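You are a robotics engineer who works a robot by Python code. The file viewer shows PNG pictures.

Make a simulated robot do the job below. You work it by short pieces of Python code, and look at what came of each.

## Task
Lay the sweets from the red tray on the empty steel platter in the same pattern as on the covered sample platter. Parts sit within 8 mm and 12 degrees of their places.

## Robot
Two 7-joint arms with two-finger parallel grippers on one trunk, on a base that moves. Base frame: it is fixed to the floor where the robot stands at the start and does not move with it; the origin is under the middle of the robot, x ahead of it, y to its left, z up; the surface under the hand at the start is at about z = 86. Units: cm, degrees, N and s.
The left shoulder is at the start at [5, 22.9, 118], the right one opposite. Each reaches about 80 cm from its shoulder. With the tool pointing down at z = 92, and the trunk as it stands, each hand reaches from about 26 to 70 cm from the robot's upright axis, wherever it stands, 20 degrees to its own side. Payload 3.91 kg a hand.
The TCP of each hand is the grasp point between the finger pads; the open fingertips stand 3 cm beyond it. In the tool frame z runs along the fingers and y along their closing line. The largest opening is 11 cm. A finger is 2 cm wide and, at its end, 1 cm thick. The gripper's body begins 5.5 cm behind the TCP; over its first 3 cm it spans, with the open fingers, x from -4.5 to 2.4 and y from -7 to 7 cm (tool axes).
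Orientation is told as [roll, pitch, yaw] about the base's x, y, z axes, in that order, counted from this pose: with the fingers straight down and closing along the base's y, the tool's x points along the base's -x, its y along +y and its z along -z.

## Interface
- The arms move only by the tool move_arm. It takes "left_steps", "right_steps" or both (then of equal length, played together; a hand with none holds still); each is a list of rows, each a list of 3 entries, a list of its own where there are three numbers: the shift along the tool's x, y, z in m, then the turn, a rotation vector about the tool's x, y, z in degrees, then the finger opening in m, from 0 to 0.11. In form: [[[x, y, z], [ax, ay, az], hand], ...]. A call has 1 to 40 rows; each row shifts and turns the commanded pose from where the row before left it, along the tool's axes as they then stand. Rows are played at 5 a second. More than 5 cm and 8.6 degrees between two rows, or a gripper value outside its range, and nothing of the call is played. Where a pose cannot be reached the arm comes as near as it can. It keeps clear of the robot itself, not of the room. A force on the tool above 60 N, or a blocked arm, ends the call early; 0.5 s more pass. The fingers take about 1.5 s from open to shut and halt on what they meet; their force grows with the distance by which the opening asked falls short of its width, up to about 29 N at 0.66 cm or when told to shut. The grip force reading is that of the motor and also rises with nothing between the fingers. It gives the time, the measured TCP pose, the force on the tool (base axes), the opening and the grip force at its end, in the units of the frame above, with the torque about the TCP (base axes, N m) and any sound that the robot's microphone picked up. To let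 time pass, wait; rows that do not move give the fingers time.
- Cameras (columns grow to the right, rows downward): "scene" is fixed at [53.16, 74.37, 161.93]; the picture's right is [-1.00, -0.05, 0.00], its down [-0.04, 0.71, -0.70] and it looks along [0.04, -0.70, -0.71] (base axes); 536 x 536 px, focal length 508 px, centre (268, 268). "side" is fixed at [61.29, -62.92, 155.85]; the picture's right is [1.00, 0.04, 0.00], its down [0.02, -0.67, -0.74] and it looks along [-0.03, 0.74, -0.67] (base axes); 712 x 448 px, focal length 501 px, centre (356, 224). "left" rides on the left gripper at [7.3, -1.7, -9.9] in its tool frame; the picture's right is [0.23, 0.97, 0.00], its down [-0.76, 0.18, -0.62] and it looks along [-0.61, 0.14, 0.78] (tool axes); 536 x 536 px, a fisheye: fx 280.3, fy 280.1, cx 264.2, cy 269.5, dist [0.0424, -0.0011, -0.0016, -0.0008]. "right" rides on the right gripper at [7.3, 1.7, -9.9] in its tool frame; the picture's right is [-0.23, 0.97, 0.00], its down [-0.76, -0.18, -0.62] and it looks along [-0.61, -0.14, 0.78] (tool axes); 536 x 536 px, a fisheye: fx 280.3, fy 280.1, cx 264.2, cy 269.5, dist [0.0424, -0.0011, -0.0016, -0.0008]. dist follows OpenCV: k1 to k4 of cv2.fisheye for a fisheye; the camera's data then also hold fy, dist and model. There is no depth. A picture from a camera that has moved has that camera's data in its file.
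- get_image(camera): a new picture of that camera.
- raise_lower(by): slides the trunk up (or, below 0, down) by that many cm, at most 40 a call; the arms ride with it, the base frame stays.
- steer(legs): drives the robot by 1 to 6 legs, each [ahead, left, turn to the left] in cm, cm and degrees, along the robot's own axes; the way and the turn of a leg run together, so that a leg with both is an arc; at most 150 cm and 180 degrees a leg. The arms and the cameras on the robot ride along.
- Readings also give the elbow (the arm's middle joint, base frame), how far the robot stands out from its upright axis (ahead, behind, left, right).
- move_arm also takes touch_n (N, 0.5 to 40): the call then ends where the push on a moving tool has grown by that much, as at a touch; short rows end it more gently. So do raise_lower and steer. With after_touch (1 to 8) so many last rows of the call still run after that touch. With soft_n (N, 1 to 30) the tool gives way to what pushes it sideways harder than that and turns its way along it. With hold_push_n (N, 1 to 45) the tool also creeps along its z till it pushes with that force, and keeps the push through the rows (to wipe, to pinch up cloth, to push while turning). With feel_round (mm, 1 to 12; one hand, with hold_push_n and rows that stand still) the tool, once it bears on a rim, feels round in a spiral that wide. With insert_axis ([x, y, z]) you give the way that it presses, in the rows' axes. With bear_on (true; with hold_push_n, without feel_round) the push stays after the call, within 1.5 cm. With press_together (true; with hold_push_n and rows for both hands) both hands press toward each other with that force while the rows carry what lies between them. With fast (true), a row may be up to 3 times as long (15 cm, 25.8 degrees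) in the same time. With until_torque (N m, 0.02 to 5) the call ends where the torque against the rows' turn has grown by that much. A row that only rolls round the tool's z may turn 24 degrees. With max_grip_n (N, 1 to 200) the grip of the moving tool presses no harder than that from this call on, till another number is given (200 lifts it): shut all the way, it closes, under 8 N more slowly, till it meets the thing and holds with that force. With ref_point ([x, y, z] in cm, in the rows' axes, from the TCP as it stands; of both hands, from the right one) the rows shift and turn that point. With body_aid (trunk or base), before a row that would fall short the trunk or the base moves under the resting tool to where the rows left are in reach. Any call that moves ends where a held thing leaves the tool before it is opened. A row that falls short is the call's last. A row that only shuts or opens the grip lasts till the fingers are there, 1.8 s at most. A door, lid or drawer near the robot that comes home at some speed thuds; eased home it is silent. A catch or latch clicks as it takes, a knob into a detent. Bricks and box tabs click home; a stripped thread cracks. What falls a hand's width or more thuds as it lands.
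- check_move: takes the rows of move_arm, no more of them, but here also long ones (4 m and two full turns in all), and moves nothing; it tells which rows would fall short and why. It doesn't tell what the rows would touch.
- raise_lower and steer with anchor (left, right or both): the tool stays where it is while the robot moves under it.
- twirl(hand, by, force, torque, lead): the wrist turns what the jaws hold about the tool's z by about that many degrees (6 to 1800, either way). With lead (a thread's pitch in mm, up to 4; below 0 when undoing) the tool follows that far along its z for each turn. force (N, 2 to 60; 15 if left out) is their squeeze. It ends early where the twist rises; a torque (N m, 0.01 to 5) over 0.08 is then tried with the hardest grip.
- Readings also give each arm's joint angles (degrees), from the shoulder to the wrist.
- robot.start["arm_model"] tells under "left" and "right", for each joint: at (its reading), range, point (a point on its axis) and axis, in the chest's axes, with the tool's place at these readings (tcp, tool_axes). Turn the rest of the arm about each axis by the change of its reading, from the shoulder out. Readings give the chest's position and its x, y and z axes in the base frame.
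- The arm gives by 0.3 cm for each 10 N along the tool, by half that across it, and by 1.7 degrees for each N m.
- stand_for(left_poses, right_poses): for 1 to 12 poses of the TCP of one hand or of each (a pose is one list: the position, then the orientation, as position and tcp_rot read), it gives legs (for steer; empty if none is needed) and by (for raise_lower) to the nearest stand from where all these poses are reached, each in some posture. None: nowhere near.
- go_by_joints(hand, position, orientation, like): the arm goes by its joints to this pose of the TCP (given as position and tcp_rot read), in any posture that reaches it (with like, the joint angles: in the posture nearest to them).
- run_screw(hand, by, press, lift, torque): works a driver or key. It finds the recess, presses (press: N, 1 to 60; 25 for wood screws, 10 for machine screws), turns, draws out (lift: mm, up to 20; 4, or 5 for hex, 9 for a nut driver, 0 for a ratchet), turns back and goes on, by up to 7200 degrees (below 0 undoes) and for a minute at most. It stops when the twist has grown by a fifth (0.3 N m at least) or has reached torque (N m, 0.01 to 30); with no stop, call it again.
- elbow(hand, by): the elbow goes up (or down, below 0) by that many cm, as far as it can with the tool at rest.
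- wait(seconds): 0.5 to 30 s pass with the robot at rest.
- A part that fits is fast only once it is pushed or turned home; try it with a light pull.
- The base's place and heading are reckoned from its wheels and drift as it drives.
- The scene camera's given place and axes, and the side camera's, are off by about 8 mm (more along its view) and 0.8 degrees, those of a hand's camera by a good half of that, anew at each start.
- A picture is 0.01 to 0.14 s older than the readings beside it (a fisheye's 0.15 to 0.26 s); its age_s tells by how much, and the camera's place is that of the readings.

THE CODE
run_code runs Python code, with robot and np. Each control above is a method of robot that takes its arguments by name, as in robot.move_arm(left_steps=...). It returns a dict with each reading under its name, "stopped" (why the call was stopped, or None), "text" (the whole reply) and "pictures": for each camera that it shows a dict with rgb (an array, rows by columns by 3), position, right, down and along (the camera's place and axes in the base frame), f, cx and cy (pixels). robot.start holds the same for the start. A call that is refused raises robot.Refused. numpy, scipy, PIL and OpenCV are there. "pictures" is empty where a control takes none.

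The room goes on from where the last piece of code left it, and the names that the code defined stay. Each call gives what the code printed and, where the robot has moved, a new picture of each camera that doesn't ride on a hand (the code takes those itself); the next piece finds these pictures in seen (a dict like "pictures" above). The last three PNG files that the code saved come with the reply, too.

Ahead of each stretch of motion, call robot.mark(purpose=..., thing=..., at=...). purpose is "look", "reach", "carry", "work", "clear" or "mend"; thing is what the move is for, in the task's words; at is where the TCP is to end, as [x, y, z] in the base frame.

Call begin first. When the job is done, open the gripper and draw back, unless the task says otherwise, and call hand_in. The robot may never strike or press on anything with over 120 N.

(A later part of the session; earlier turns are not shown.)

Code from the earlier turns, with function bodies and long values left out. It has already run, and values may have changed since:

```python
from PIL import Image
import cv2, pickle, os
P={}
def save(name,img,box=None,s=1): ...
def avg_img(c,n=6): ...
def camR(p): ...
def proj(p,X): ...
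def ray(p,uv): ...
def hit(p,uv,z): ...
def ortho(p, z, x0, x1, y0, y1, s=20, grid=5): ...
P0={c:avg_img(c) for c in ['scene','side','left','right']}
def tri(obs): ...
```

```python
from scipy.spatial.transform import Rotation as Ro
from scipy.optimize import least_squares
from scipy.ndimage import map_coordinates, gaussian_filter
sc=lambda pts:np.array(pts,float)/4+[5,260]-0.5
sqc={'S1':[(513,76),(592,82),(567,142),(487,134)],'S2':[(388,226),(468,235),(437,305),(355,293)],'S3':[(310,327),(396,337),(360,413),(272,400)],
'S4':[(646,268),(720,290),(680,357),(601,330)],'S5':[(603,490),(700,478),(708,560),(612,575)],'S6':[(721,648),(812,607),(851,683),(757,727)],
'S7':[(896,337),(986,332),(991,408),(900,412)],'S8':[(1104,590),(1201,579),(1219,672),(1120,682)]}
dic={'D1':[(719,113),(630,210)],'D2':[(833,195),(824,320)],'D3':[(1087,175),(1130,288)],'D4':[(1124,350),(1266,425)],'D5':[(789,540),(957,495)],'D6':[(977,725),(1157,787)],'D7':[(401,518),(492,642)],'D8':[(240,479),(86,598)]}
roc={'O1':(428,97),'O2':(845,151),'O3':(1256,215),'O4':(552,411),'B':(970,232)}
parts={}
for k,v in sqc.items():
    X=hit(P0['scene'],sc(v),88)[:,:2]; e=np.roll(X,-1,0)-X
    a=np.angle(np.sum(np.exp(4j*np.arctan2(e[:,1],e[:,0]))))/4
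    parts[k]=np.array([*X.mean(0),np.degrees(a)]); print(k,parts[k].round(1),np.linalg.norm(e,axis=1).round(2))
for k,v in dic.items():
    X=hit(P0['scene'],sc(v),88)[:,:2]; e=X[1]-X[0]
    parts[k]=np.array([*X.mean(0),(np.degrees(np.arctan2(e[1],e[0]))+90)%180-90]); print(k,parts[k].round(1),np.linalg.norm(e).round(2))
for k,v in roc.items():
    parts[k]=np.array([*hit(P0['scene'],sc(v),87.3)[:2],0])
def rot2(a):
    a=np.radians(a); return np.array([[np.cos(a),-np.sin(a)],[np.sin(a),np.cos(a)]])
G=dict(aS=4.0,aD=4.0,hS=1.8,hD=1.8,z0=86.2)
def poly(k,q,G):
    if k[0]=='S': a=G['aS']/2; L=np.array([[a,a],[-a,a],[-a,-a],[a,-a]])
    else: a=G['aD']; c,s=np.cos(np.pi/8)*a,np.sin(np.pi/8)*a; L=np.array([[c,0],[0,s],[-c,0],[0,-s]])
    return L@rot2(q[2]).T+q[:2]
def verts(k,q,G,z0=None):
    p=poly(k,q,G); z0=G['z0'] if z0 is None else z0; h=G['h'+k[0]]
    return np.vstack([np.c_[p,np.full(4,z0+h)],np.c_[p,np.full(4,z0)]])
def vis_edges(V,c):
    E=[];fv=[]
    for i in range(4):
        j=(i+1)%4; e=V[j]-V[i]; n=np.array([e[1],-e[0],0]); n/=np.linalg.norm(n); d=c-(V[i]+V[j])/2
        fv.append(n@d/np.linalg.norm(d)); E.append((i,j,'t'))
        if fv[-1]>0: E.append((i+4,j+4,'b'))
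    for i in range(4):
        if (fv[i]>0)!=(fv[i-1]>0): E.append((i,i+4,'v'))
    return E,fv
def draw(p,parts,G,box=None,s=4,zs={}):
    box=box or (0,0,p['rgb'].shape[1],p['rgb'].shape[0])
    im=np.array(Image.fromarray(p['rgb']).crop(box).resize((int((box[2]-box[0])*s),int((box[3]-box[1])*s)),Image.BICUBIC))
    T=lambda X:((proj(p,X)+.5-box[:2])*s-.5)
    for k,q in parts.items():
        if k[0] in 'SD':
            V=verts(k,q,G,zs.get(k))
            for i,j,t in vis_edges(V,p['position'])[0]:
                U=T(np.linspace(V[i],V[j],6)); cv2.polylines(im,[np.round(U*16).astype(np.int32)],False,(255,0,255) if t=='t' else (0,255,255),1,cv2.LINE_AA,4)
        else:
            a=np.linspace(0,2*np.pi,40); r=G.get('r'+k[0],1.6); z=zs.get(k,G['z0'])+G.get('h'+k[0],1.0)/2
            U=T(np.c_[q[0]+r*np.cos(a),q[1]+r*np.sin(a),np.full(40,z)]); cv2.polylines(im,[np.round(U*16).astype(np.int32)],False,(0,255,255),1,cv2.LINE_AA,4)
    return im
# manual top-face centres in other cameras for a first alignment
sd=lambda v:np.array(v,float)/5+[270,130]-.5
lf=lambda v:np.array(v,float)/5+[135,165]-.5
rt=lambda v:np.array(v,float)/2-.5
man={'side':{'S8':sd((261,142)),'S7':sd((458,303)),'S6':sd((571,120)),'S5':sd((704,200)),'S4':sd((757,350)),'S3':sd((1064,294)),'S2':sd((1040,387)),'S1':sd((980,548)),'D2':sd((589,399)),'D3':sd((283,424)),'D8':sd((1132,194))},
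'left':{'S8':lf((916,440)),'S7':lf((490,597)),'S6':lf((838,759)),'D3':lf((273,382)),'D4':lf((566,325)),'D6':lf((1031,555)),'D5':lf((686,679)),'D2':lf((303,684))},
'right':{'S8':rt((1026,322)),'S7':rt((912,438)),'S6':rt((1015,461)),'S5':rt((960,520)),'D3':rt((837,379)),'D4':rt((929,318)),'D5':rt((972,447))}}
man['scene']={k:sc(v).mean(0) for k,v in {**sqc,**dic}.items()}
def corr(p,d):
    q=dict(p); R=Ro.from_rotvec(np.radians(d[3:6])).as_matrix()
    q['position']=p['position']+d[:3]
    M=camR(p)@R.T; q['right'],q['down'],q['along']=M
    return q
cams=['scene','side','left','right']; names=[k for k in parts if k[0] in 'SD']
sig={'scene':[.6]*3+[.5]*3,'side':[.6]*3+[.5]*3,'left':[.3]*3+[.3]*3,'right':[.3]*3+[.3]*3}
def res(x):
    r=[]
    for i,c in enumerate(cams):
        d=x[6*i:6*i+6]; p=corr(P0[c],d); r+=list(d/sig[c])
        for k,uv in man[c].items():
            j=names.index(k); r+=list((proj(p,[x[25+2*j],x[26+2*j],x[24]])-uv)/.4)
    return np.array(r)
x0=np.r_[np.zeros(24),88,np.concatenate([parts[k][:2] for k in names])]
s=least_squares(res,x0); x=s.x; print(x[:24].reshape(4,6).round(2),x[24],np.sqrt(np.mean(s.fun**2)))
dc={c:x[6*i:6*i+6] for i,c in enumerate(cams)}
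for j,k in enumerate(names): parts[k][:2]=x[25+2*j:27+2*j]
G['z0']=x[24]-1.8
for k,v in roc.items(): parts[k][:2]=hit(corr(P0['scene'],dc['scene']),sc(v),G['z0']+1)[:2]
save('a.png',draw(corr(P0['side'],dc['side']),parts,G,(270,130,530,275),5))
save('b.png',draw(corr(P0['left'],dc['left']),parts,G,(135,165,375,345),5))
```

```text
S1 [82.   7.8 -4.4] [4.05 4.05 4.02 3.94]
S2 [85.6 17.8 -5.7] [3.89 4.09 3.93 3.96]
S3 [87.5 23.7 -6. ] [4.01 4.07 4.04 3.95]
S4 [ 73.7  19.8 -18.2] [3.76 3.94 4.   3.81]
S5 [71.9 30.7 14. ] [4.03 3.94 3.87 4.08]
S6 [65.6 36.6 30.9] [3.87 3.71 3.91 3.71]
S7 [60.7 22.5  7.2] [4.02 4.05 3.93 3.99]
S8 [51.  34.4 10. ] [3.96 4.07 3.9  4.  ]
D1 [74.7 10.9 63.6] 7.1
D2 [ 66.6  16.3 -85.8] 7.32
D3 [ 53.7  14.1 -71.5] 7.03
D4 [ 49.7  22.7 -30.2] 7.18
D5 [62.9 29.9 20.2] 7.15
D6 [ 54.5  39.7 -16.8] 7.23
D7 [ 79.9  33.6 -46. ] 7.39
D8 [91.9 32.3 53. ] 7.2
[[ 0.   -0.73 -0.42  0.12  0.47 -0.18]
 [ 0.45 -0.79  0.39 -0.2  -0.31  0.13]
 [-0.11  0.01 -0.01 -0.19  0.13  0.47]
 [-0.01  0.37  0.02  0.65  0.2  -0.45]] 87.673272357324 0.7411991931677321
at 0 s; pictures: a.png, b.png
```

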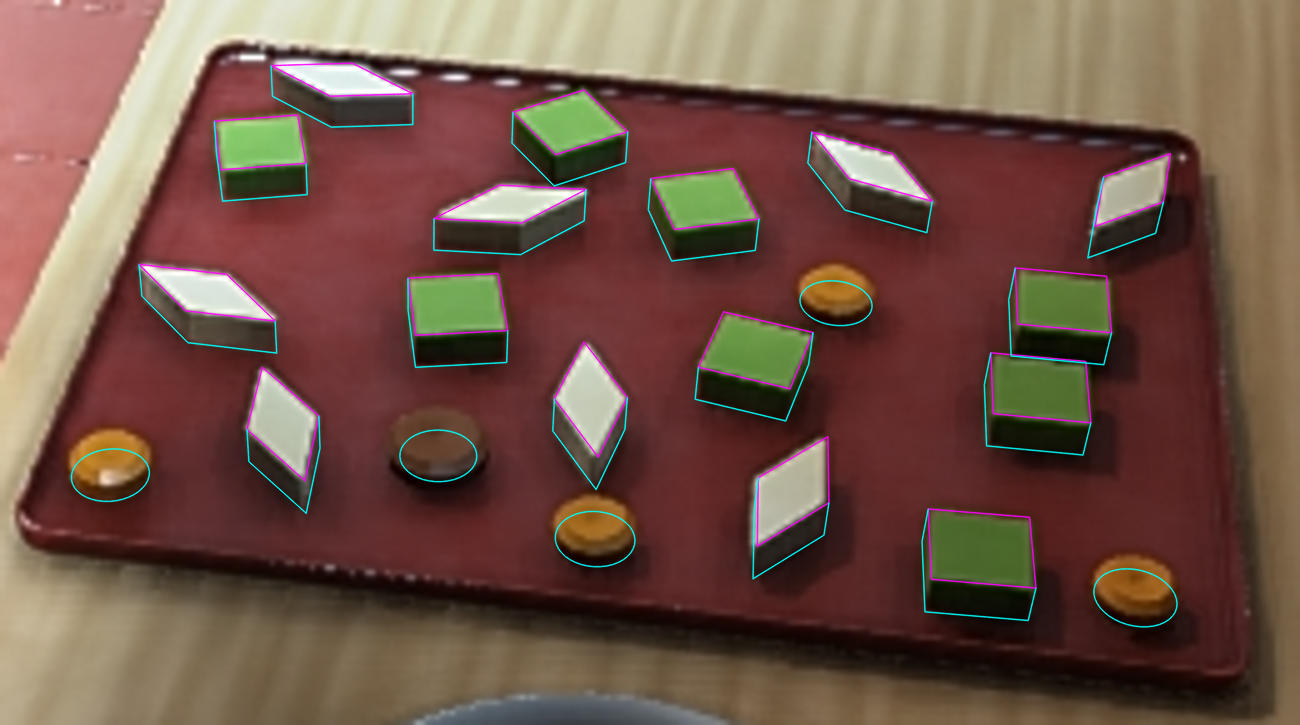

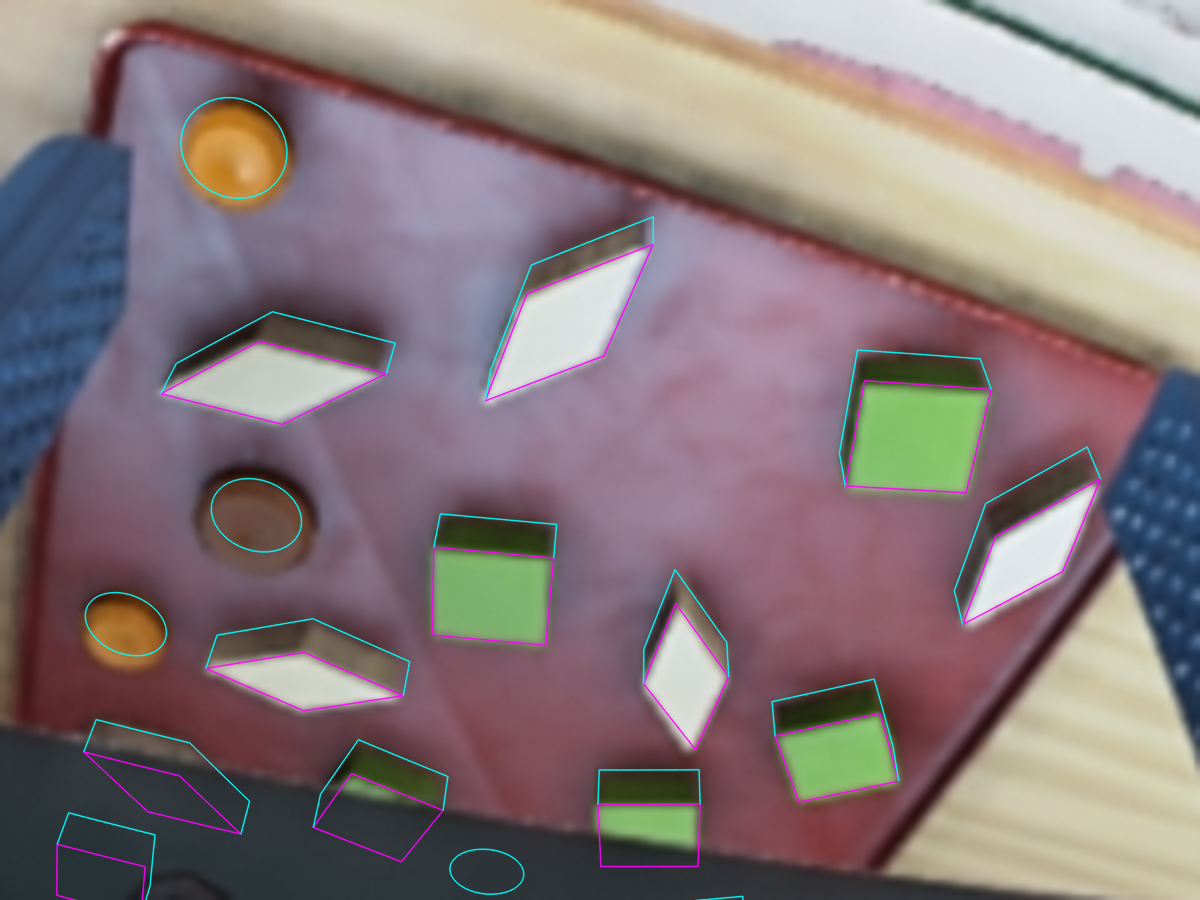

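```python
def smooth(p,sg=0.6):
    if '_sm' not in p: p['_sm']=gaussian_filter(p['rgb'].astype(np.float32),(sg,sg,0))
    return p['_sm']
def samp(sm,U):
    return np.stack([map_coordinates(sm[...,c],[U[...,1],U[...,0]],order=1,mode='nearest') for c in range(3)],-1)
def find_edge(p,U,N,rng=2.0,thr=6,along=1.0):
    sm=smooth(p); ts=np.arange(-rng-.5,rng+.51,.25)
    Tn=np.stack([-N[:,1],N[:,0]],-1)
    I=sum(samp(sm,U[:,None,:]+ts[None,:,None]*N[:,None,:]+o*along*Tn[:,None,:]) for o in (-1,0,1))/3
    g=np.linalg.norm(I[:,4:]-I[:,:-4],axis=-1); t=ts[2:-2]
    w=g*np.exp(-.5*(t/(1.5*rng))**2); i=w.argmax(1); ok=(i>0)&(i<len(t)-1); ii=np.clip(i,1,len(t)-2); n=np.arange(len(U))
    a,b,c=g[n,ii-1],g[n,ii],g[n,ii+1]; den=a-2*b+c
    off=np.clip(np.where(den<-1e-6,.5*(a-c)/np.minimum(den,-1e-6),0),-1,1)
    return U+N*(t[ii]+.25*off)[:,None], ok&(b>thr), b
def edge_obs(p,k,q,G,z0=None,rng=2.0,n=4,kinds='tbv',minsep=2.5):
    V=verts(k,q,G,z0); E,fv=vis_edges(V,p['position']); O=[]
    for i,j,t in E:
        if t not in kinds: continue
        ts=np.array([.5]) if t=='v' else np.linspace(.2,.8,n)
        X=V[i]+ts[:,None]*(V[j]-V[i]); U=proj(p,X); D=proj(p,X+.01*(V[j]-V[i]))-U
        if t=='v' and np.linalg.norm(D)*100<5: continue
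        D/=np.linalg.norm(D,axis=1,keepdims=True); N=np.stack([D[:,1],-D[:,0]],-1)
        if t in 'tb':
            X2=X.copy(); X2[:,2]=V[4,2] if t=='t' else V[0,2]
            sep=np.abs(((proj(p,X2)-U)*N).sum(1))
            if fv[i%4]>0 and sep.mean()<minsep: continue
        M,ok,g=find_edge(p,U,N,rng)
        ok&=(U[:,0]>3)&(U[:,1]>3)&(U[:,0]<p['rgb'].shape[1]-4)&(U[:,1]<p['rgb'].shape[0]-4)
        for a in np.where(ok)[0]: O.append((i,j,ts[a],*M[a],*N[a],1.0 if t=='t' else .5))
    return np.array(O).reshape(-1,8)
def edge_res(p,V,O):
    i,j=O[:,0].astype(int),O[:,1].astype(int); X=V[i]+O[:,2:3]*(V[j]-V[i])
    return ((proj(p,X)-O[:,3:5])*O[:,5:7]).sum(1)*O[:,7]
use={'scene':names,'side':names,'left':['S8','S7','S6','D2','D3','D4','D5','D6'],'right':['S8','S7','S6','S5','D3','D4','D5']}
G.update(aS=3.9,aD=3.9,hS=1.55,hD=1.55,z0=86.12)
for it in range(3):
    ob={(c,k):edge_obs(corr(P0[c],dc[c]),k,parts[k],G,rng=1.5) for c in cams for k in use[c]}
    def unpack(x):
        g=dict(G,aS=x[24],aD=x[25],hS=x[26],hD=x[27],z0=x[28]); return {c:x[6*i:6*i+6] for i,c in enumerate(cams)},g,{k:x[29+3*j:32+3*j] for j,k in enumerate(names)}
    def res(x):
        d,g,pp=unpack(x); r=[]; VV={k:verts(k,pp[k],g) for k in names}
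        for c in cams:
            p=corr(P0[c],d[c]); r.append(d[c]/sig[c])
            for k in use[c]: r.append(edge_res(p,VV[k],ob[c,k])/.3)
        return np.concatenate(r)
    x0=np.r_[np.concatenate([dc[c] for c in cams]),[G[a] for a in ('aS','aD','hS','hD','z0')],np.concatenate([parts[k] for k in names])]
    s=least_squares(res,x0,loss='soft_l1',max_nfev=15); dc,G,pp=unpack(s.x); parts.update(pp)
    print(G,np.sqrt(np.mean(s.fun**2)))
print({c:d.round(2) for c,d in dc.items()})
C0={c:corr(P0[c],dc[c]) for c in cams}
for k,v in roc.items():
    pass
rsd={'O1':(1135,583),'O2':(594,523),'O3':(110,460),'O4':(836,288),'B':(438,441)}
for k in roc: print(k,tri([(C0['scene'],sc(roc[k])),(C0['side'],sd(rsd[k]))]))
for k in names: print(k,parts[k].round(2))
zt=G['z0']+G['hS']
im=ortho(C0['scene'],zt,50,80,-55,-25,34); save('a.png',np.clip((im/255.)**.7*300,0,255))
im=ortho(C0['right'],zt,50,80,-55,-25,34); save('b.png',im)
save('c.png',np.hstack([ortho(C0['scene'],zt,50,80,-28,3,22),ortho(C0['side'],zt,50,80,-28,3,22)]))
```

```text
{'aS': np.float64(3.9324497960635387), 'aD': np.float64(3.9715096256595857), 'hS': np.float64(1.7104294293929099), 'hD': np.float64(1.755966488004804), 'z0': np.float64(86.10867756662049)} 0.7420280177106382
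{'aS': np.float64(3.9442537869321708), 'aD': np.float64(3.977522498126354), 'hS': np.float64(1.7483368451158352), 'hD': np.float64(1.7945160466005055), 'z0': np.float64(85.89979087048191)} 0.7103962380607621
{'aS': np.float64(3.945389149370044), 'aD': np.float64(3.9774776600031414), 'hS': np.float64(1.75447532154164), 'hD': np.float64(1.7977746309380085), 'z0': np.float64(85.88197356449291)} 0.721130983785007
{'scene': array([-0.01, -0.88, -0.47,  0.16,  0.33, -0.33]), 'side': array([ 0.5 , -0.94,  0.22, -0.12, -0.34,  0.13]), 'left': array([-0.04,  0.03, -0.26, -0.22,  0.01,  0.4 ]), 'right': array([-0.06,  0.31,  0.39,  0.19,  0.29, -0.26])}
O1 (array([86.94,  6.45, 87.08]), [array([-0.1, -0. ]), array([-0.1,  0. ])])
O2 (array([65.86,  8.93, 87.06]), [array([-0.1, -0. ]), array([-0.1,  0. ])])
O3 (array([46.02, 11.89, 87.  ]), [array([-0.2,  0. ]), array([-0.2, -0. ])])
O4 (array([76.75, 24.5 , 87.13]), [array([-0.1, -0. ]), array([-0.1,  0. ])])
B (array([59.44, 13.62, 87.03]), [array([-0.2, -0. ]), array([-0.1,  0. ])])
S1 [81.04  7.51 -6.99]
S2 [84.74 17.28 -7.29]
S3 [86.6  23.18 -8.38]
S4 [ 72.91  19.33 -18.83]
S5 [71.14 30.15 14.17]
S6 [64.95 36.14 29.84]
S7 [59.97 21.99  7.45]
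S8 [50.36 33.78 10.53]
D1 [73.72 10.52 63.96]
D2 [ 65.75  15.84 -87.5 ]
D3 [ 52.99  13.76 -72.86]
D4 [ 49.05  22.21 -28.85]
D5 [62.23 29.37 17.66]
D6 [ 53.88  39.18 -16.04]
D7 [ 79.11  32.97 -46.73]
D8 [90.97 31.72 52.91]
at 0 s; pictures: a.png, b.png, c.png
```

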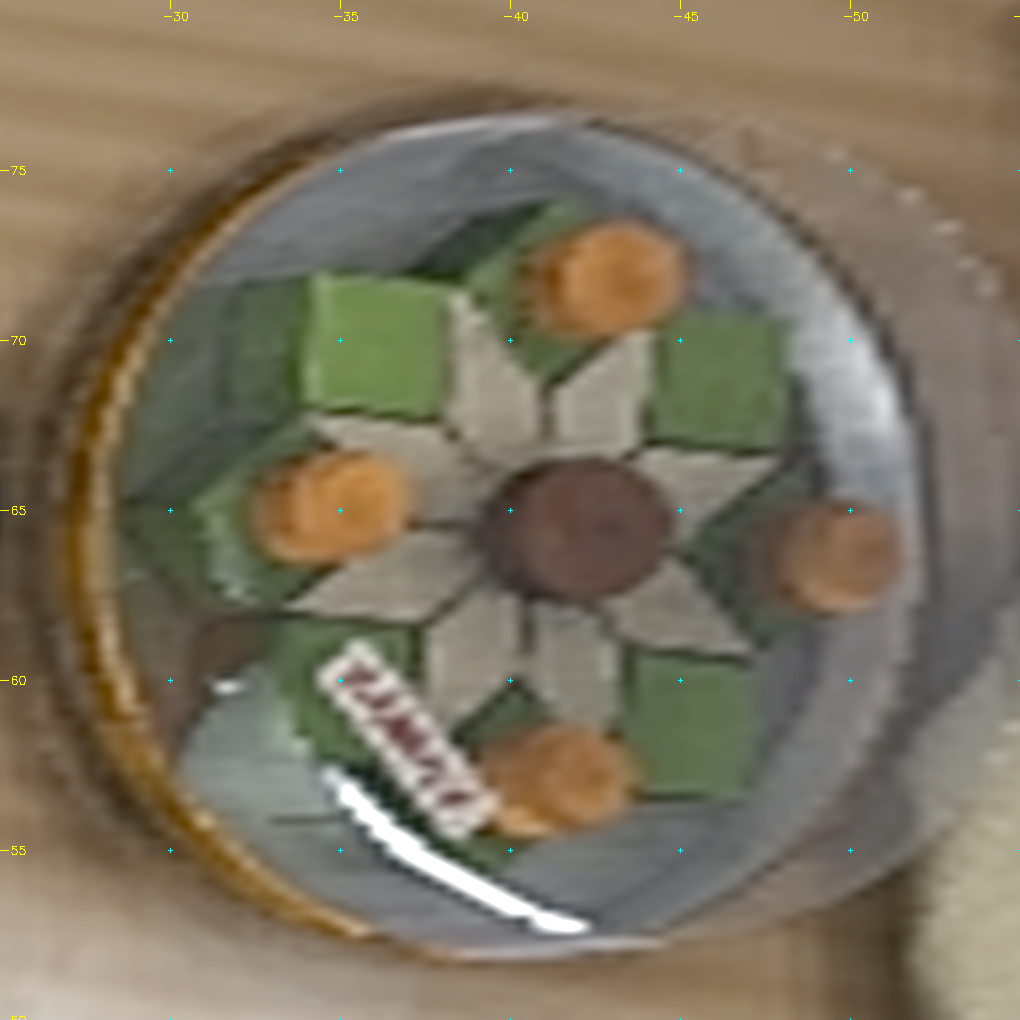

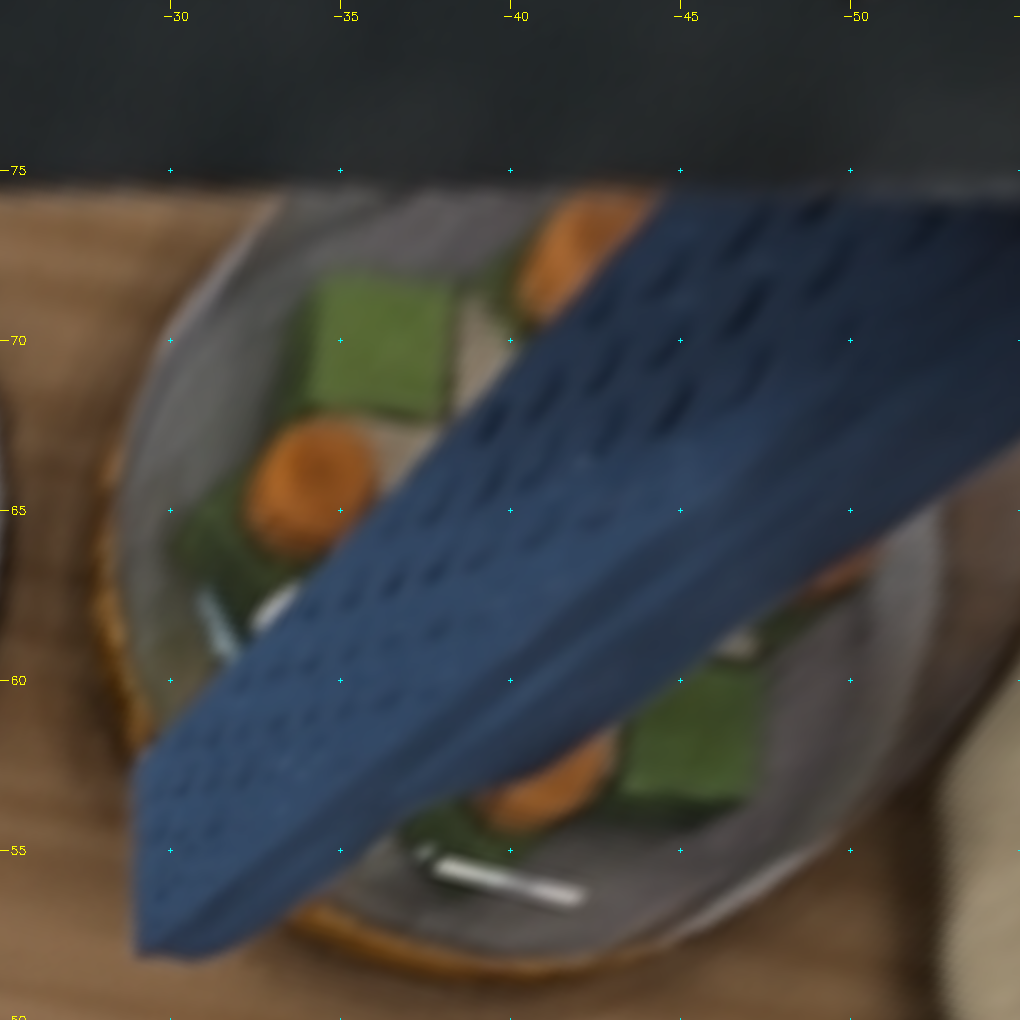

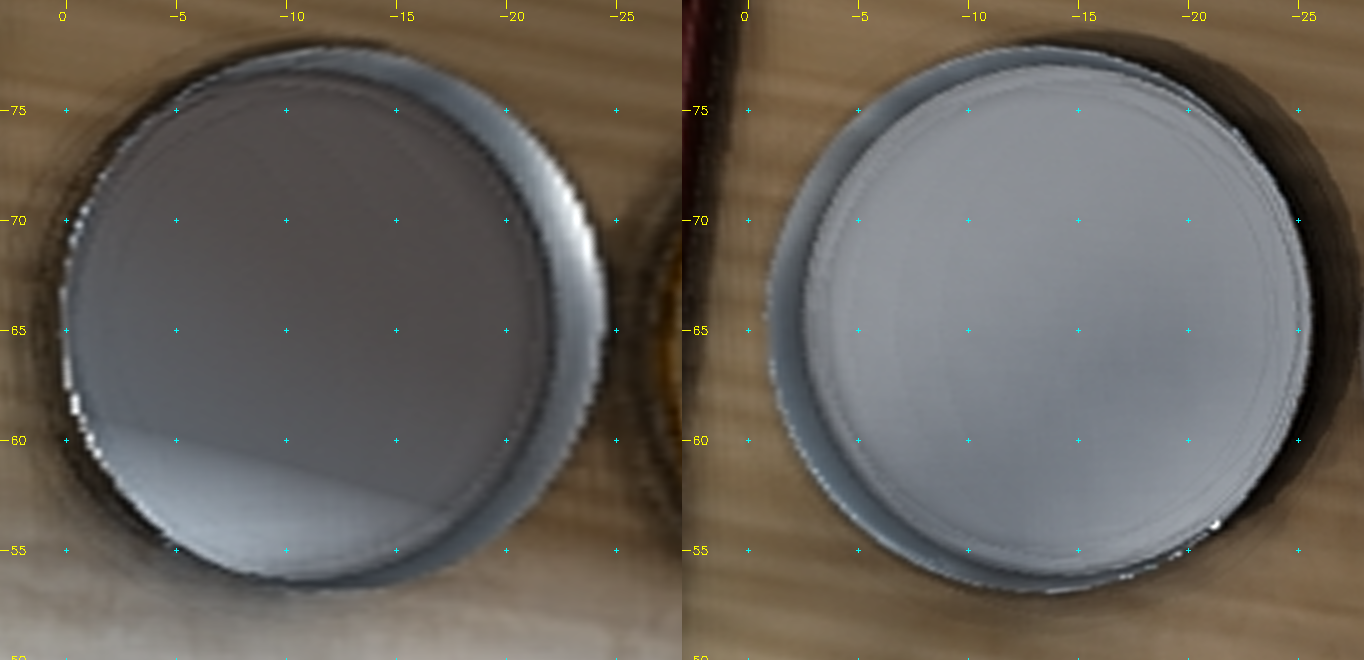

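```python
G.update(aS=3.95,aD=3.95,hS=1.76,hD=1.76); G['z0']=87.66-1.76
def pattern(cx,cy,th,rD,rS):
    T={}
    for i in range(8):
        a=th+22.5+45*i; T['Dp%d'%i]=np.array([cx+rD*np.cos(np.radians(a)),cy+rD*np.sin(np.radians(a)),a])
        a=th+45*i; T['Sp%d'%i]=np.array([cx+rS*np.cos(np.radians(a)),cy+rS*np.sin(np.radians(a)),a+45])
    return T
# points read off the top-down view of the sample (34 px/cm)
oxy=lambda c,r:np.array([80-r/34,-25-c/34])
sqcen={1:oxy(377,346),7:oxy(719,382),5:oxy(691,727)}
notch={0:oxy(548,385),1:oxy(447,424),3:oxy(419,625),4:oxy(518,676),5:oxy(627,648),6:oxy(678,549),7:oxy(645,446)}
tips={0:oxy(455,285),1:oxy(305,414),2:oxy(282,611),5:oxy(757,657),6:oxy(787,459)}
u=lambda a:np.array([np.cos(np.radians(a)),np.sin(np.radians(a))])
def res(x):
    c=x[:2];r=[]
    for i,p in sqcen.items(): r+=list(2*(c+x[3]*u(x[2]+45*i)-p))
    for i,p in notch.items(): r+=list(c+x[4]*u(x[2]+45*i)-p)
    for i,p in tips.items(): r+=list(c+x[5]*u(x[2]+22.5+45*i)-p)
    return np.array(r)
s=least_squares(res,[64,-40,-6,7,4,7.5]); print(s.x.round(2),np.abs(s.fun).max())
smp=s.x
def circ_fit(ps,c0,r0,z0,rng=2.0,fixz=False,sel=None):
    x=np.array([*c0,r0,z0],float); A=np.linspace(0,2*np.pi,120,endpoint=False)
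    pts=lambda x,A:np.c_[x[0]+x[2]*np.cos(A),x[1]+x[2]*np.sin(A),np.full(len(A),z0 if fixz else x[3])]
    for it in range(4):
        ob=[]
        for p in ps:
            U=proj(p,pts(x,A)); D=proj(p,pts(x,A+.001))-U; D/=np.linalg.norm(D,axis=1,keepdims=True); N=np.c_[D[:,1],-D[:,0]]
            M,ok,g=find_edge(p,U,N,rng)
            if sel is not None: ok&=sel(p,pts(x,A),U)
            ob.append((p,A[ok],M[ok],N[ok]))
        s=least_squares(lambda x:np.concatenate([((proj(p,pts(x,a))-M)*N).sum(1)/.4 for p,a,M,N in ob]+[[(x[3]-z0)*.01]]),x,loss='cauchy'); x=s.x
    return x,np.median(np.abs(s.fun))*.4,len(s.fun)
pl=circ_fit([C0['scene'],C0['side']],(65.5,-12.7),12.4,87.2,1.5); print(pl)
for k in range(3):
    print(tri([(C0['scene'],np.array([(418,333),(281,226),(447,236)][k])/6+[170,110]-.5),(C0['right'],np.array([(336,598),(303,652),(0,0)][k])/2-.5)]))
print('orange tops', [ (hit(C0['scene'],np.array(v)/6+[170,110]-.5,88.8)[:2]-smp[:2]).round(2) for v in [(418,333),(281,226),(476,150),(612,254),(447,238)]])
T=pattern(smp[0],smp[1],smp[2],3.95,smp[3])
im=draw(C0['scene'],T,G,(190,120,300,190),12)
save('a.png',im)
```

```text
[ 64.24 -40.67  -5.61   7.21   4.26   7.67] 0.1926646647307706
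(array([ 65.52103163, -12.76268019,  12.51192794,  87.04567366]), np.float64(0.1803221966595533), 236)
(array([ 64.78, -33.37,  88.78]), [array([0.3, 0.5]), array([-0.2,  0.7])])
(array([ 71.41, -41.  ,  88.88]), [array([0.2, 0.5]), array([-0.3,  0.6])])
(array([ 53.62,  16.88, 137.84]), [array([ 41.9, -94.8]), array([650., 525.])])
orange tops [array([0.62, 7.12]), array([ 7.27, -0.69]), array([-0.76, -7.4 ]), array([-7.22,  0.73]), array([-0.02, -0.13])]
at 0 s; pictures: a.png
```

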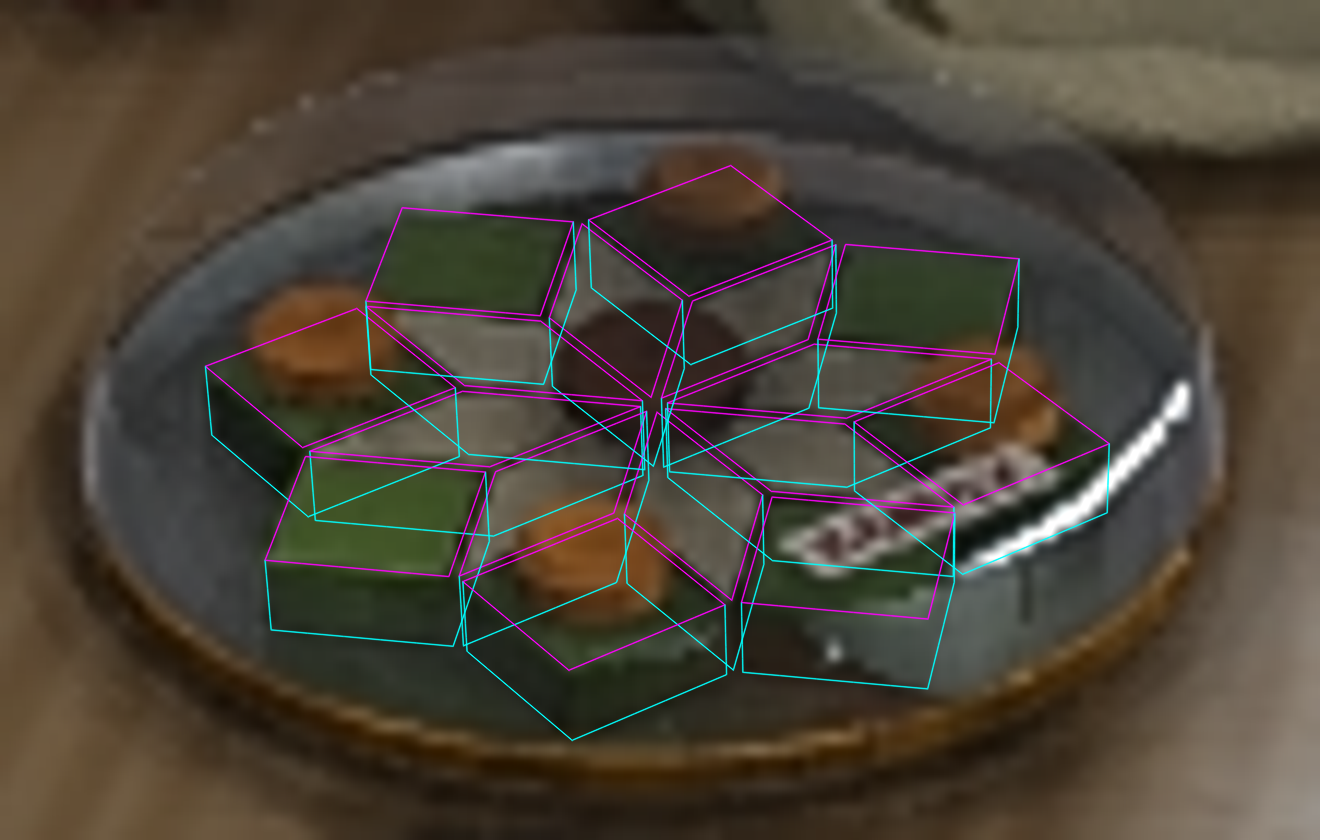

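```python
def sf(**k):
    try:
        r=robot.stand_for(**k); print(r['text'])
    except Exception as e: print('ERR',e)
sf(left_poses=[[91,31.7,89.5,0,0,0],[65.5,-20,89.5,0,0,-30]])
sf(left_poses=[[91,31.7,89.5,0,0,0]])
sf(right_poses=[[91,31.7,89.5,0,0,0],[65.5,-20,89.5,0,0,0]])
sf(right_poses=[[87,6.5,89.5,0,0,0],[65.5,-20,89.5,0,0,0]])
# counter edge
for uv in [(347,450),(355,300),(362,180)]: print(hit(C0['scene'],np.array(uv,float),85.7).round(1))
for uv in [(165,445),(250,260),(322,85)]: print(hit(C0['side'],np.array(uv,float),85.7).round(1))
for uv in [(0,345),(80,225),(165,100)]: print('back',hit(C0['scene'],np.array(uv,float),85.7).round(1))
for uv in [(598,445),(570,270),(538,100)]: print('back',hit(C0['side'],np.array(uv,float),85.7).round(1))
save('b.png',P0['scene']['rgb'],(340,250,536,536),4)
save('c.png',P0['side']['rgb'],(0,200,300,448),4)
```

```text
legs: None
by: None
legs: None
by: None
legs: None
by: None
legs: [[7.5, 7.5, 0.0], [0.0, 0.0, 60.0]]
by: -10.0
[42.1 37.9 85.7]
[38.6  7.1 85.7]
[ 33.9 -33.2  85.7]
[ 34.3 -33.9  85.7]
[39.2  1.9 85.7]
[46.8 74.2 85.7]
back [103.8  21.2  85.7]
back [ 99.4 -12.4  85.7]
back [ 91.2 -71.9  85.7]
back [ 95.1 -31.5  85.7]
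back [100.3   2.   85.7]
back [109.4  68.1  85.7]
at 0 s; pictures: scene, side, b.png, c.png
```

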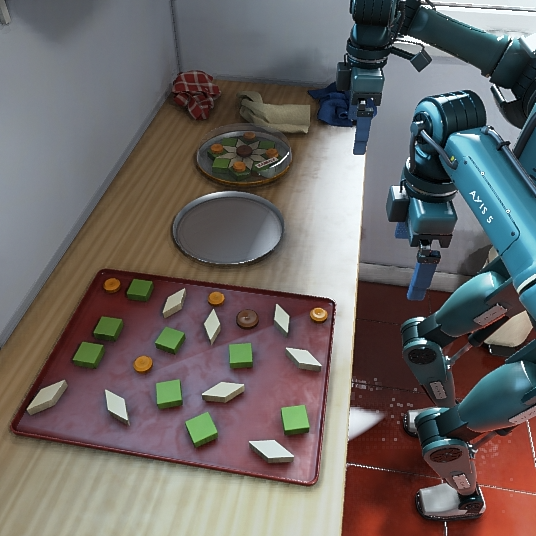

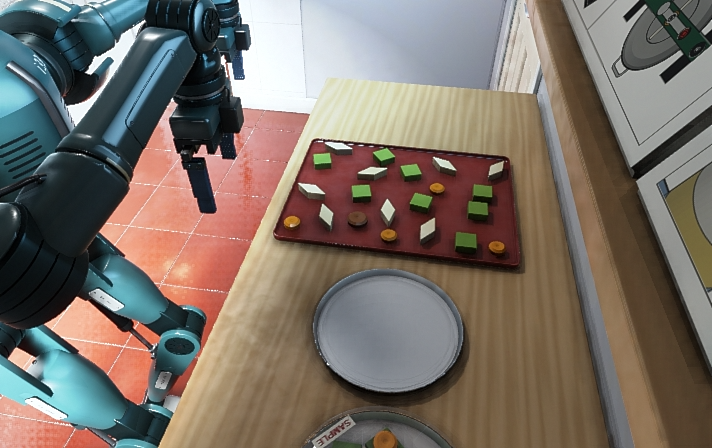

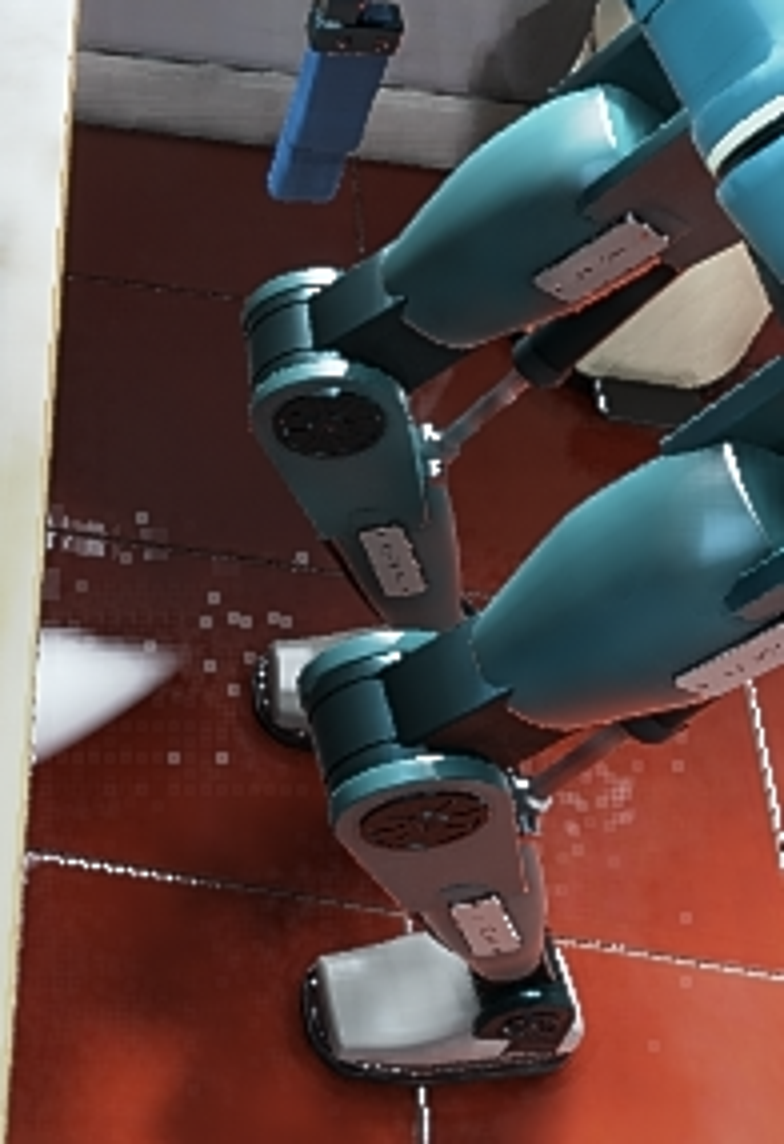

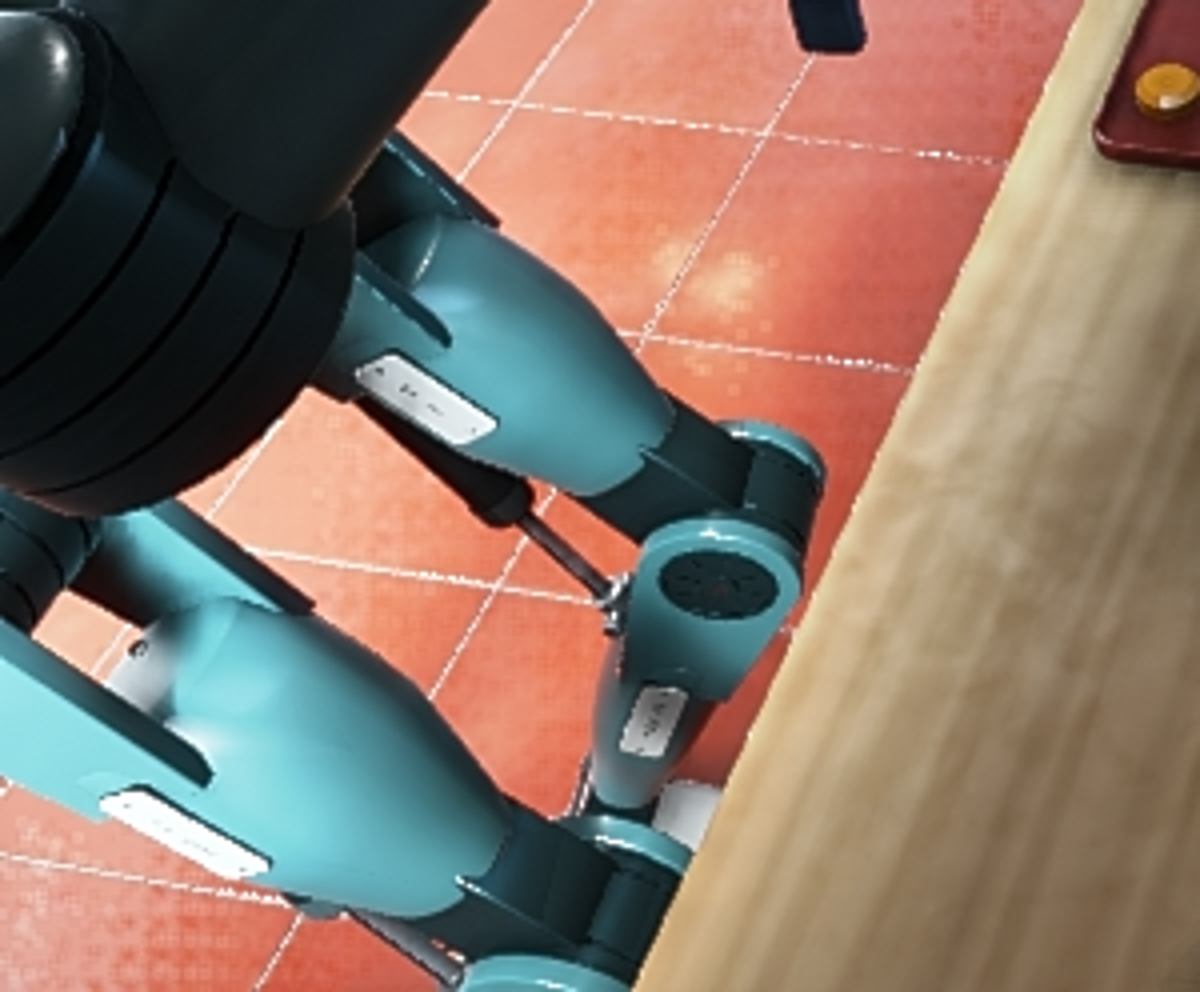

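```python
import time
def res(x):
    X,yi,yo,z=x
    return np.r_[proj(C0['scene'],[X,yo,z])-(445.75,455),proj(C0['side'],[X,yi,z])-(179,345.75),proj(C0['scene'],[X,-yi,z])-(422,356.75)]
s=least_squares(res,[12,7,17,40]); print('knee',s.x.round(1),s.fun.round(1))
X,yi,yo,z=s.x
print('knee front',hit(C0['scene'],np.array([340+330/4,250+810/4]),z).round(1),hit(C0['side'],np.array([803/4,200+585/4]),z).round(1))
print('foot',[hit(C0['scene'],np.array([340+a/4,250+b/4]),1.5).round(1) for a,b in [(303,1020),(340,1072),(585,1040)]])
AM=robot.start['arm_model']
def fk(h,q,full=False):
    m=AM[h]; R=np.eye(3); t=np.zeros(3); pts=[];axs=[]
    for i in range(7):
        p=np.array(m['point'][i]); a=np.array(m['axis'][i]); a=a/np.linalg.norm(a)
        pts.append(R@p+t); axs.append(R@a)
        Ri=cv2.Rodrigues(a*np.radians(q[i]-m['at'][i]))[0]
        t=R@(p-Ri@p)+t; R=R@Ri
    P_=R@np.array(m['tcp'])+t; Rt=R@np.array(m['tool_axes']).T
    return (P_,Rt,np.array(pts),np.array(axs)) if full else (P_,Rt)
R0=np.diag([-1.,1,-1])
def Rrpy(rpy): return Ro.from_euler('xyz',rpy,degrees=True).as_matrix()@R0
def ik(h,p,R,q0,it=60,mar=3):
    q=np.array(q0,float); lo,hi=np.array(AM[h]['range']).T; lo=lo+mar; hi=hi-mar
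    for _ in range(it):
        P_,Rt,pts,axs=fk(h,q,True)
        e=np.r_[p-P_,20*cv2.Rodrigues(R@Rt.T)[0].ravel()]
        if np.linalg.norm(e)<.02: break
        J=np.vstack([np.cross(axs,P_-pts).T,20*axs.T]); w=np.ones(7)
        for _2 in range(3):
            Jw=J*w; dq=np.degrees(Jw.T@np.linalg.solve(Jw@Jw.T+1.0*np.eye(6),e))
            b=((q<=lo)&(dq<0))|((q>=hi)&(dq>0))
            if not b.any(): break
            w[b]=0
        dq*=min(1,15/max(np.abs(dq).max(),1e-9)); q=np.clip(q+dq,lo,hi)
    return q,np.linalg.norm(e)
for h in ('left','right'):
    q=np.array(AM[h]['at']); 
    for e in (2,5,10,20,30,40,144):
        q[3]=e; P_,Rt,pts,axs=fk(h,q,True); print(h,e,np.linalg.norm(pts[5]-pts[1]).round(1),end='; ')
    print()
save('a.png',P0['left']['rgb'],(0,30,536,300),2.6)
```

```text
knee [12.1 11.5 17.3 41.2] [-1.8  0.4 -0.2 -0.5  1.9  0. ]
knee front [17.2 16.8 41.2] [18.  11.5 41.2]
foot [array([10.1, 14.8,  1.5]), array([ 7.9, 18.4,  1.5]), array([-10.9,  15.2,   1.5])]
left 2 61.1; left 5 61.1; left 10 61.1; left 20 60.8; left 30 60.0; left 40 58.7; left 144 22.7; 
right 2 61.1; right 5 61.1; right 10 61.1; right 20 60.8; right 30 60.0; right 40 58.7; right 144 22.7;
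at 0 s; pictures: a.png
```

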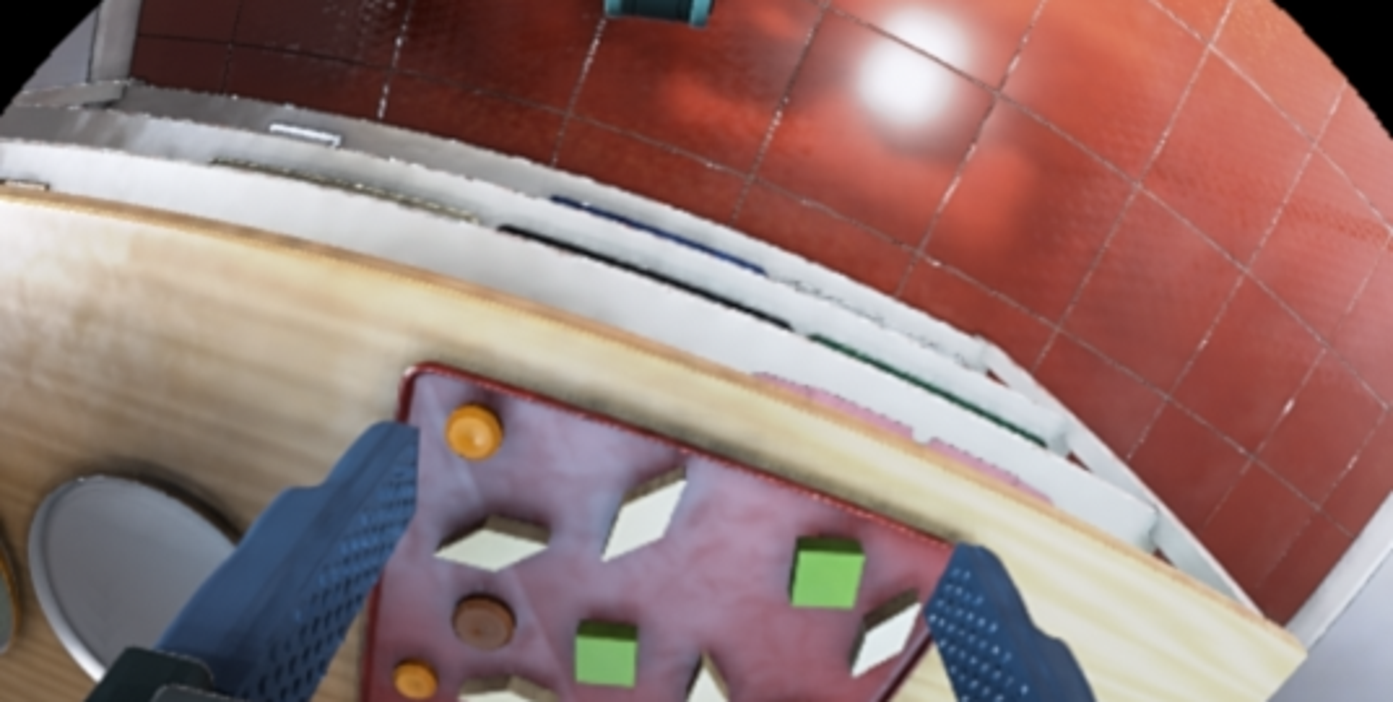

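```python
CA=-6.6
def uv_(p): return rot2(-CA)@(np.array(p[:2])-[38.2,0])
def xy_(u,v): return rot2(CA)@np.array([u,v])+[38.2,0]
for a in [(400,118),(600,160),(800,240),(975,335)]:
    X=hit(C0['left'],np.array(a)/2.6+[0,30],0); print('floor line',uv_(X).round(1),end=' | ')
print()
for a in [(100,143),(400,208),(700,297),(1000,430)]:
    print('shelf',[uv_(hit(C0['left'],np.array(a)/2.6+[0,30],z)).round(1)[0] for z in (35,45,55)],end=' | ')
print()
for a in [(100,200),(400,270),(700,365),(1000,485)]:
    print('edge',uv_(hit(C0['left'],np.array(a)/2.6+[0,30],85.7)).round(1),end=' | ')
print()
def stand(us,vs,phi):
    hd=CA-phi; sh=xy_(us,vs); b=sh-rot2(hd)@[5,22.9]
    kn=[uv_(b+rot2(hd)@k)[0] for k in ([18,11],[18,18],[10,19])]
    return np.array([*b,hd]),max(kn)
def to_chest(st,zc,p,R):
    Rz=Ro.from_euler('z',st[2],degrees=True).as_matrix()
    return Rz.T@(np.array(p)-[st[0],st[1],zc]),Rz.T@R
PC=pl[0][:2].copy()
tg={k:q[:2] for k,q in parts.items()}
for i in range(8): tg['p%d'%i]=PC+7.3*u(-6+45*i)
for (us,vs,phi) in [(-19,13,20),(-17,14,20),(-9,23,45),(-8,22,50)]:
    st,kn=stand(us,vs,phi); print('stand',st.round(1),'knee u',round(kn,1))
    out=[]
    for k,p in tg.items():
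        e=0;qs=[]
        for z in (89.5,95):
            sh=xy_(us,vs); yaw=np.degrees(np.arctan2(*(p-sh)[::-1]))
            pc,Rc=to_chest(st,117.9,[*p,z],Rrpy([0,0,yaw]))
            q,er=ik('left',pc,Rc,AM['left']['at'],150); e=max(e,er); qs.append(q)
        out.append('%s:%.0f%s'%(k,np.linalg.norm(p-sh),'' if e<.1 else '(X%.1f)'%e))
    print(' '.join(out))
```

```text
floor line [ -0.7 -26.2] | floor line [-2.4  7.3] | floor line [-1.3 41.8] | floor line [ 1.  77.2] | 
shelf [np.float64(5.2), np.float64(3.2), np.float64(1.2)] | shelf [np.float64(6.6), np.float64(4.4), np.float64(2.3)] | shelf [np.float64(6.4), np.float64(4.3), np.float64(2.2)] | shelf [np.float64(7.3), np.float64(5.1), np.float64(2.9)] | 
edge [ -1.5 -13.1] | edge [-1.   6.8] | edge [-0.8 23.4] | edge [-0.9 42.8] | 
stand [  6.1  -3.1 -26.6] knee u -8.5
S1:61(X0.2) S2:64(X2.9) S3:66(X4.8) S4:52 S5:53 S6:49 S7:40 S8:35 D1:53 D2:45 D3:32 D4:29 D5:44 D6:41 D7:61(X1.8) D8:72(X9.7) O1:67(X5.4) O2:45 O3:25 O4:57 B:39 p0:59 p1:55 p2:50 p3:46 p4:46 p5:51 p6:56 p7:60
stand [  8.2  -2.4 -26.6] knee u -6.5
S1:59 S2:62(X1.2) S3:64(X3.0) S4:50 S5:50 S6:47 S7:38 S8:33 D1:51 D2:43 D3:30 D4:27 D5:42 D6:39 D7:59 D8:70(X7.8) O1:65(X3.7) O2:44 O3:23(X0.3) O4:55 B:37 p0:58 p1:54 p2:48 p3:44 p4:45 p5:50 p6:55 p7:58
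stand [ 10.9  13.6 -51.6] knee u -3.3
S1:52 S2:53 S3:55 S4:41 S5:40 S6:35 S7:28 S8:21(X2.1) D1:44 D2:35 D3:23(X0.3) D4:17(X4.7) D5:31 D6:27(X1.0) D7:48 D8:60 O1:58 O2:37 O3:19(X3.8) O4:45 B:29 p0:55 p1:51 p2:45 p3:42 p4:45 p5:50 p6:55 p7:57
stand [ 10.9  14.3 -56.6] knee u -3.4
S1:51 S2:52 S3:54 S4:40 S5:39 S6:35 S7:27 S8:21(X2.8) D1:43 D2:34 D3:22(X1.2) D4:16(X5.4) D5:30 D6:27(X1.6) D7:47 D8:59 O1:57 O2:36 O3:17(X4.8) O4:44 B:28 p0:54 p1:49 p2:44 p3:41 p4:43 p5:48 p6:53 p7:56
at 0 s; pictures: none, as the robot has not moved
```

```python
for a in [(380,283),(440,290),(500,298)]: print('right wall',hit(C0['scene'],np.array(a,float),0).round(1))
for a in [(490,352),(525,355),(484,340)]: print('thing on floor',hit(C0['scene'],np.array(a,float),0).round(1))
def enh(im,g=.75): return np.clip((im/255.)**g*270,0,255).astype(np.uint8)
save('a.png',np.hstack([enh(ortho(C0['scene'],87.0,40,98,0,48,14)),enh(ortho(C0['side'],87.0,40,98,0,48,14))]))
save('b.png',np.hstack([P0['side']['rgb'][205:240,275:310],P0['side']['rgb'][200:235,340:375],P0['scene']['rgb'][300:335,230:265]]),None,12)
```

```text
right wall [ 10.6 -78.4   0. ]
right wall [-14.7 -75.6   0. ]
right wall [-39.2 -72.3   0. ]
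thing on floor [-27.8 -44.2   0. ]
thing on floor [-40.9 -43.4   0. ]
thing on floor [-26.9 -49.8   0. ]
at 0 s; pictures: a.png, b.png
```

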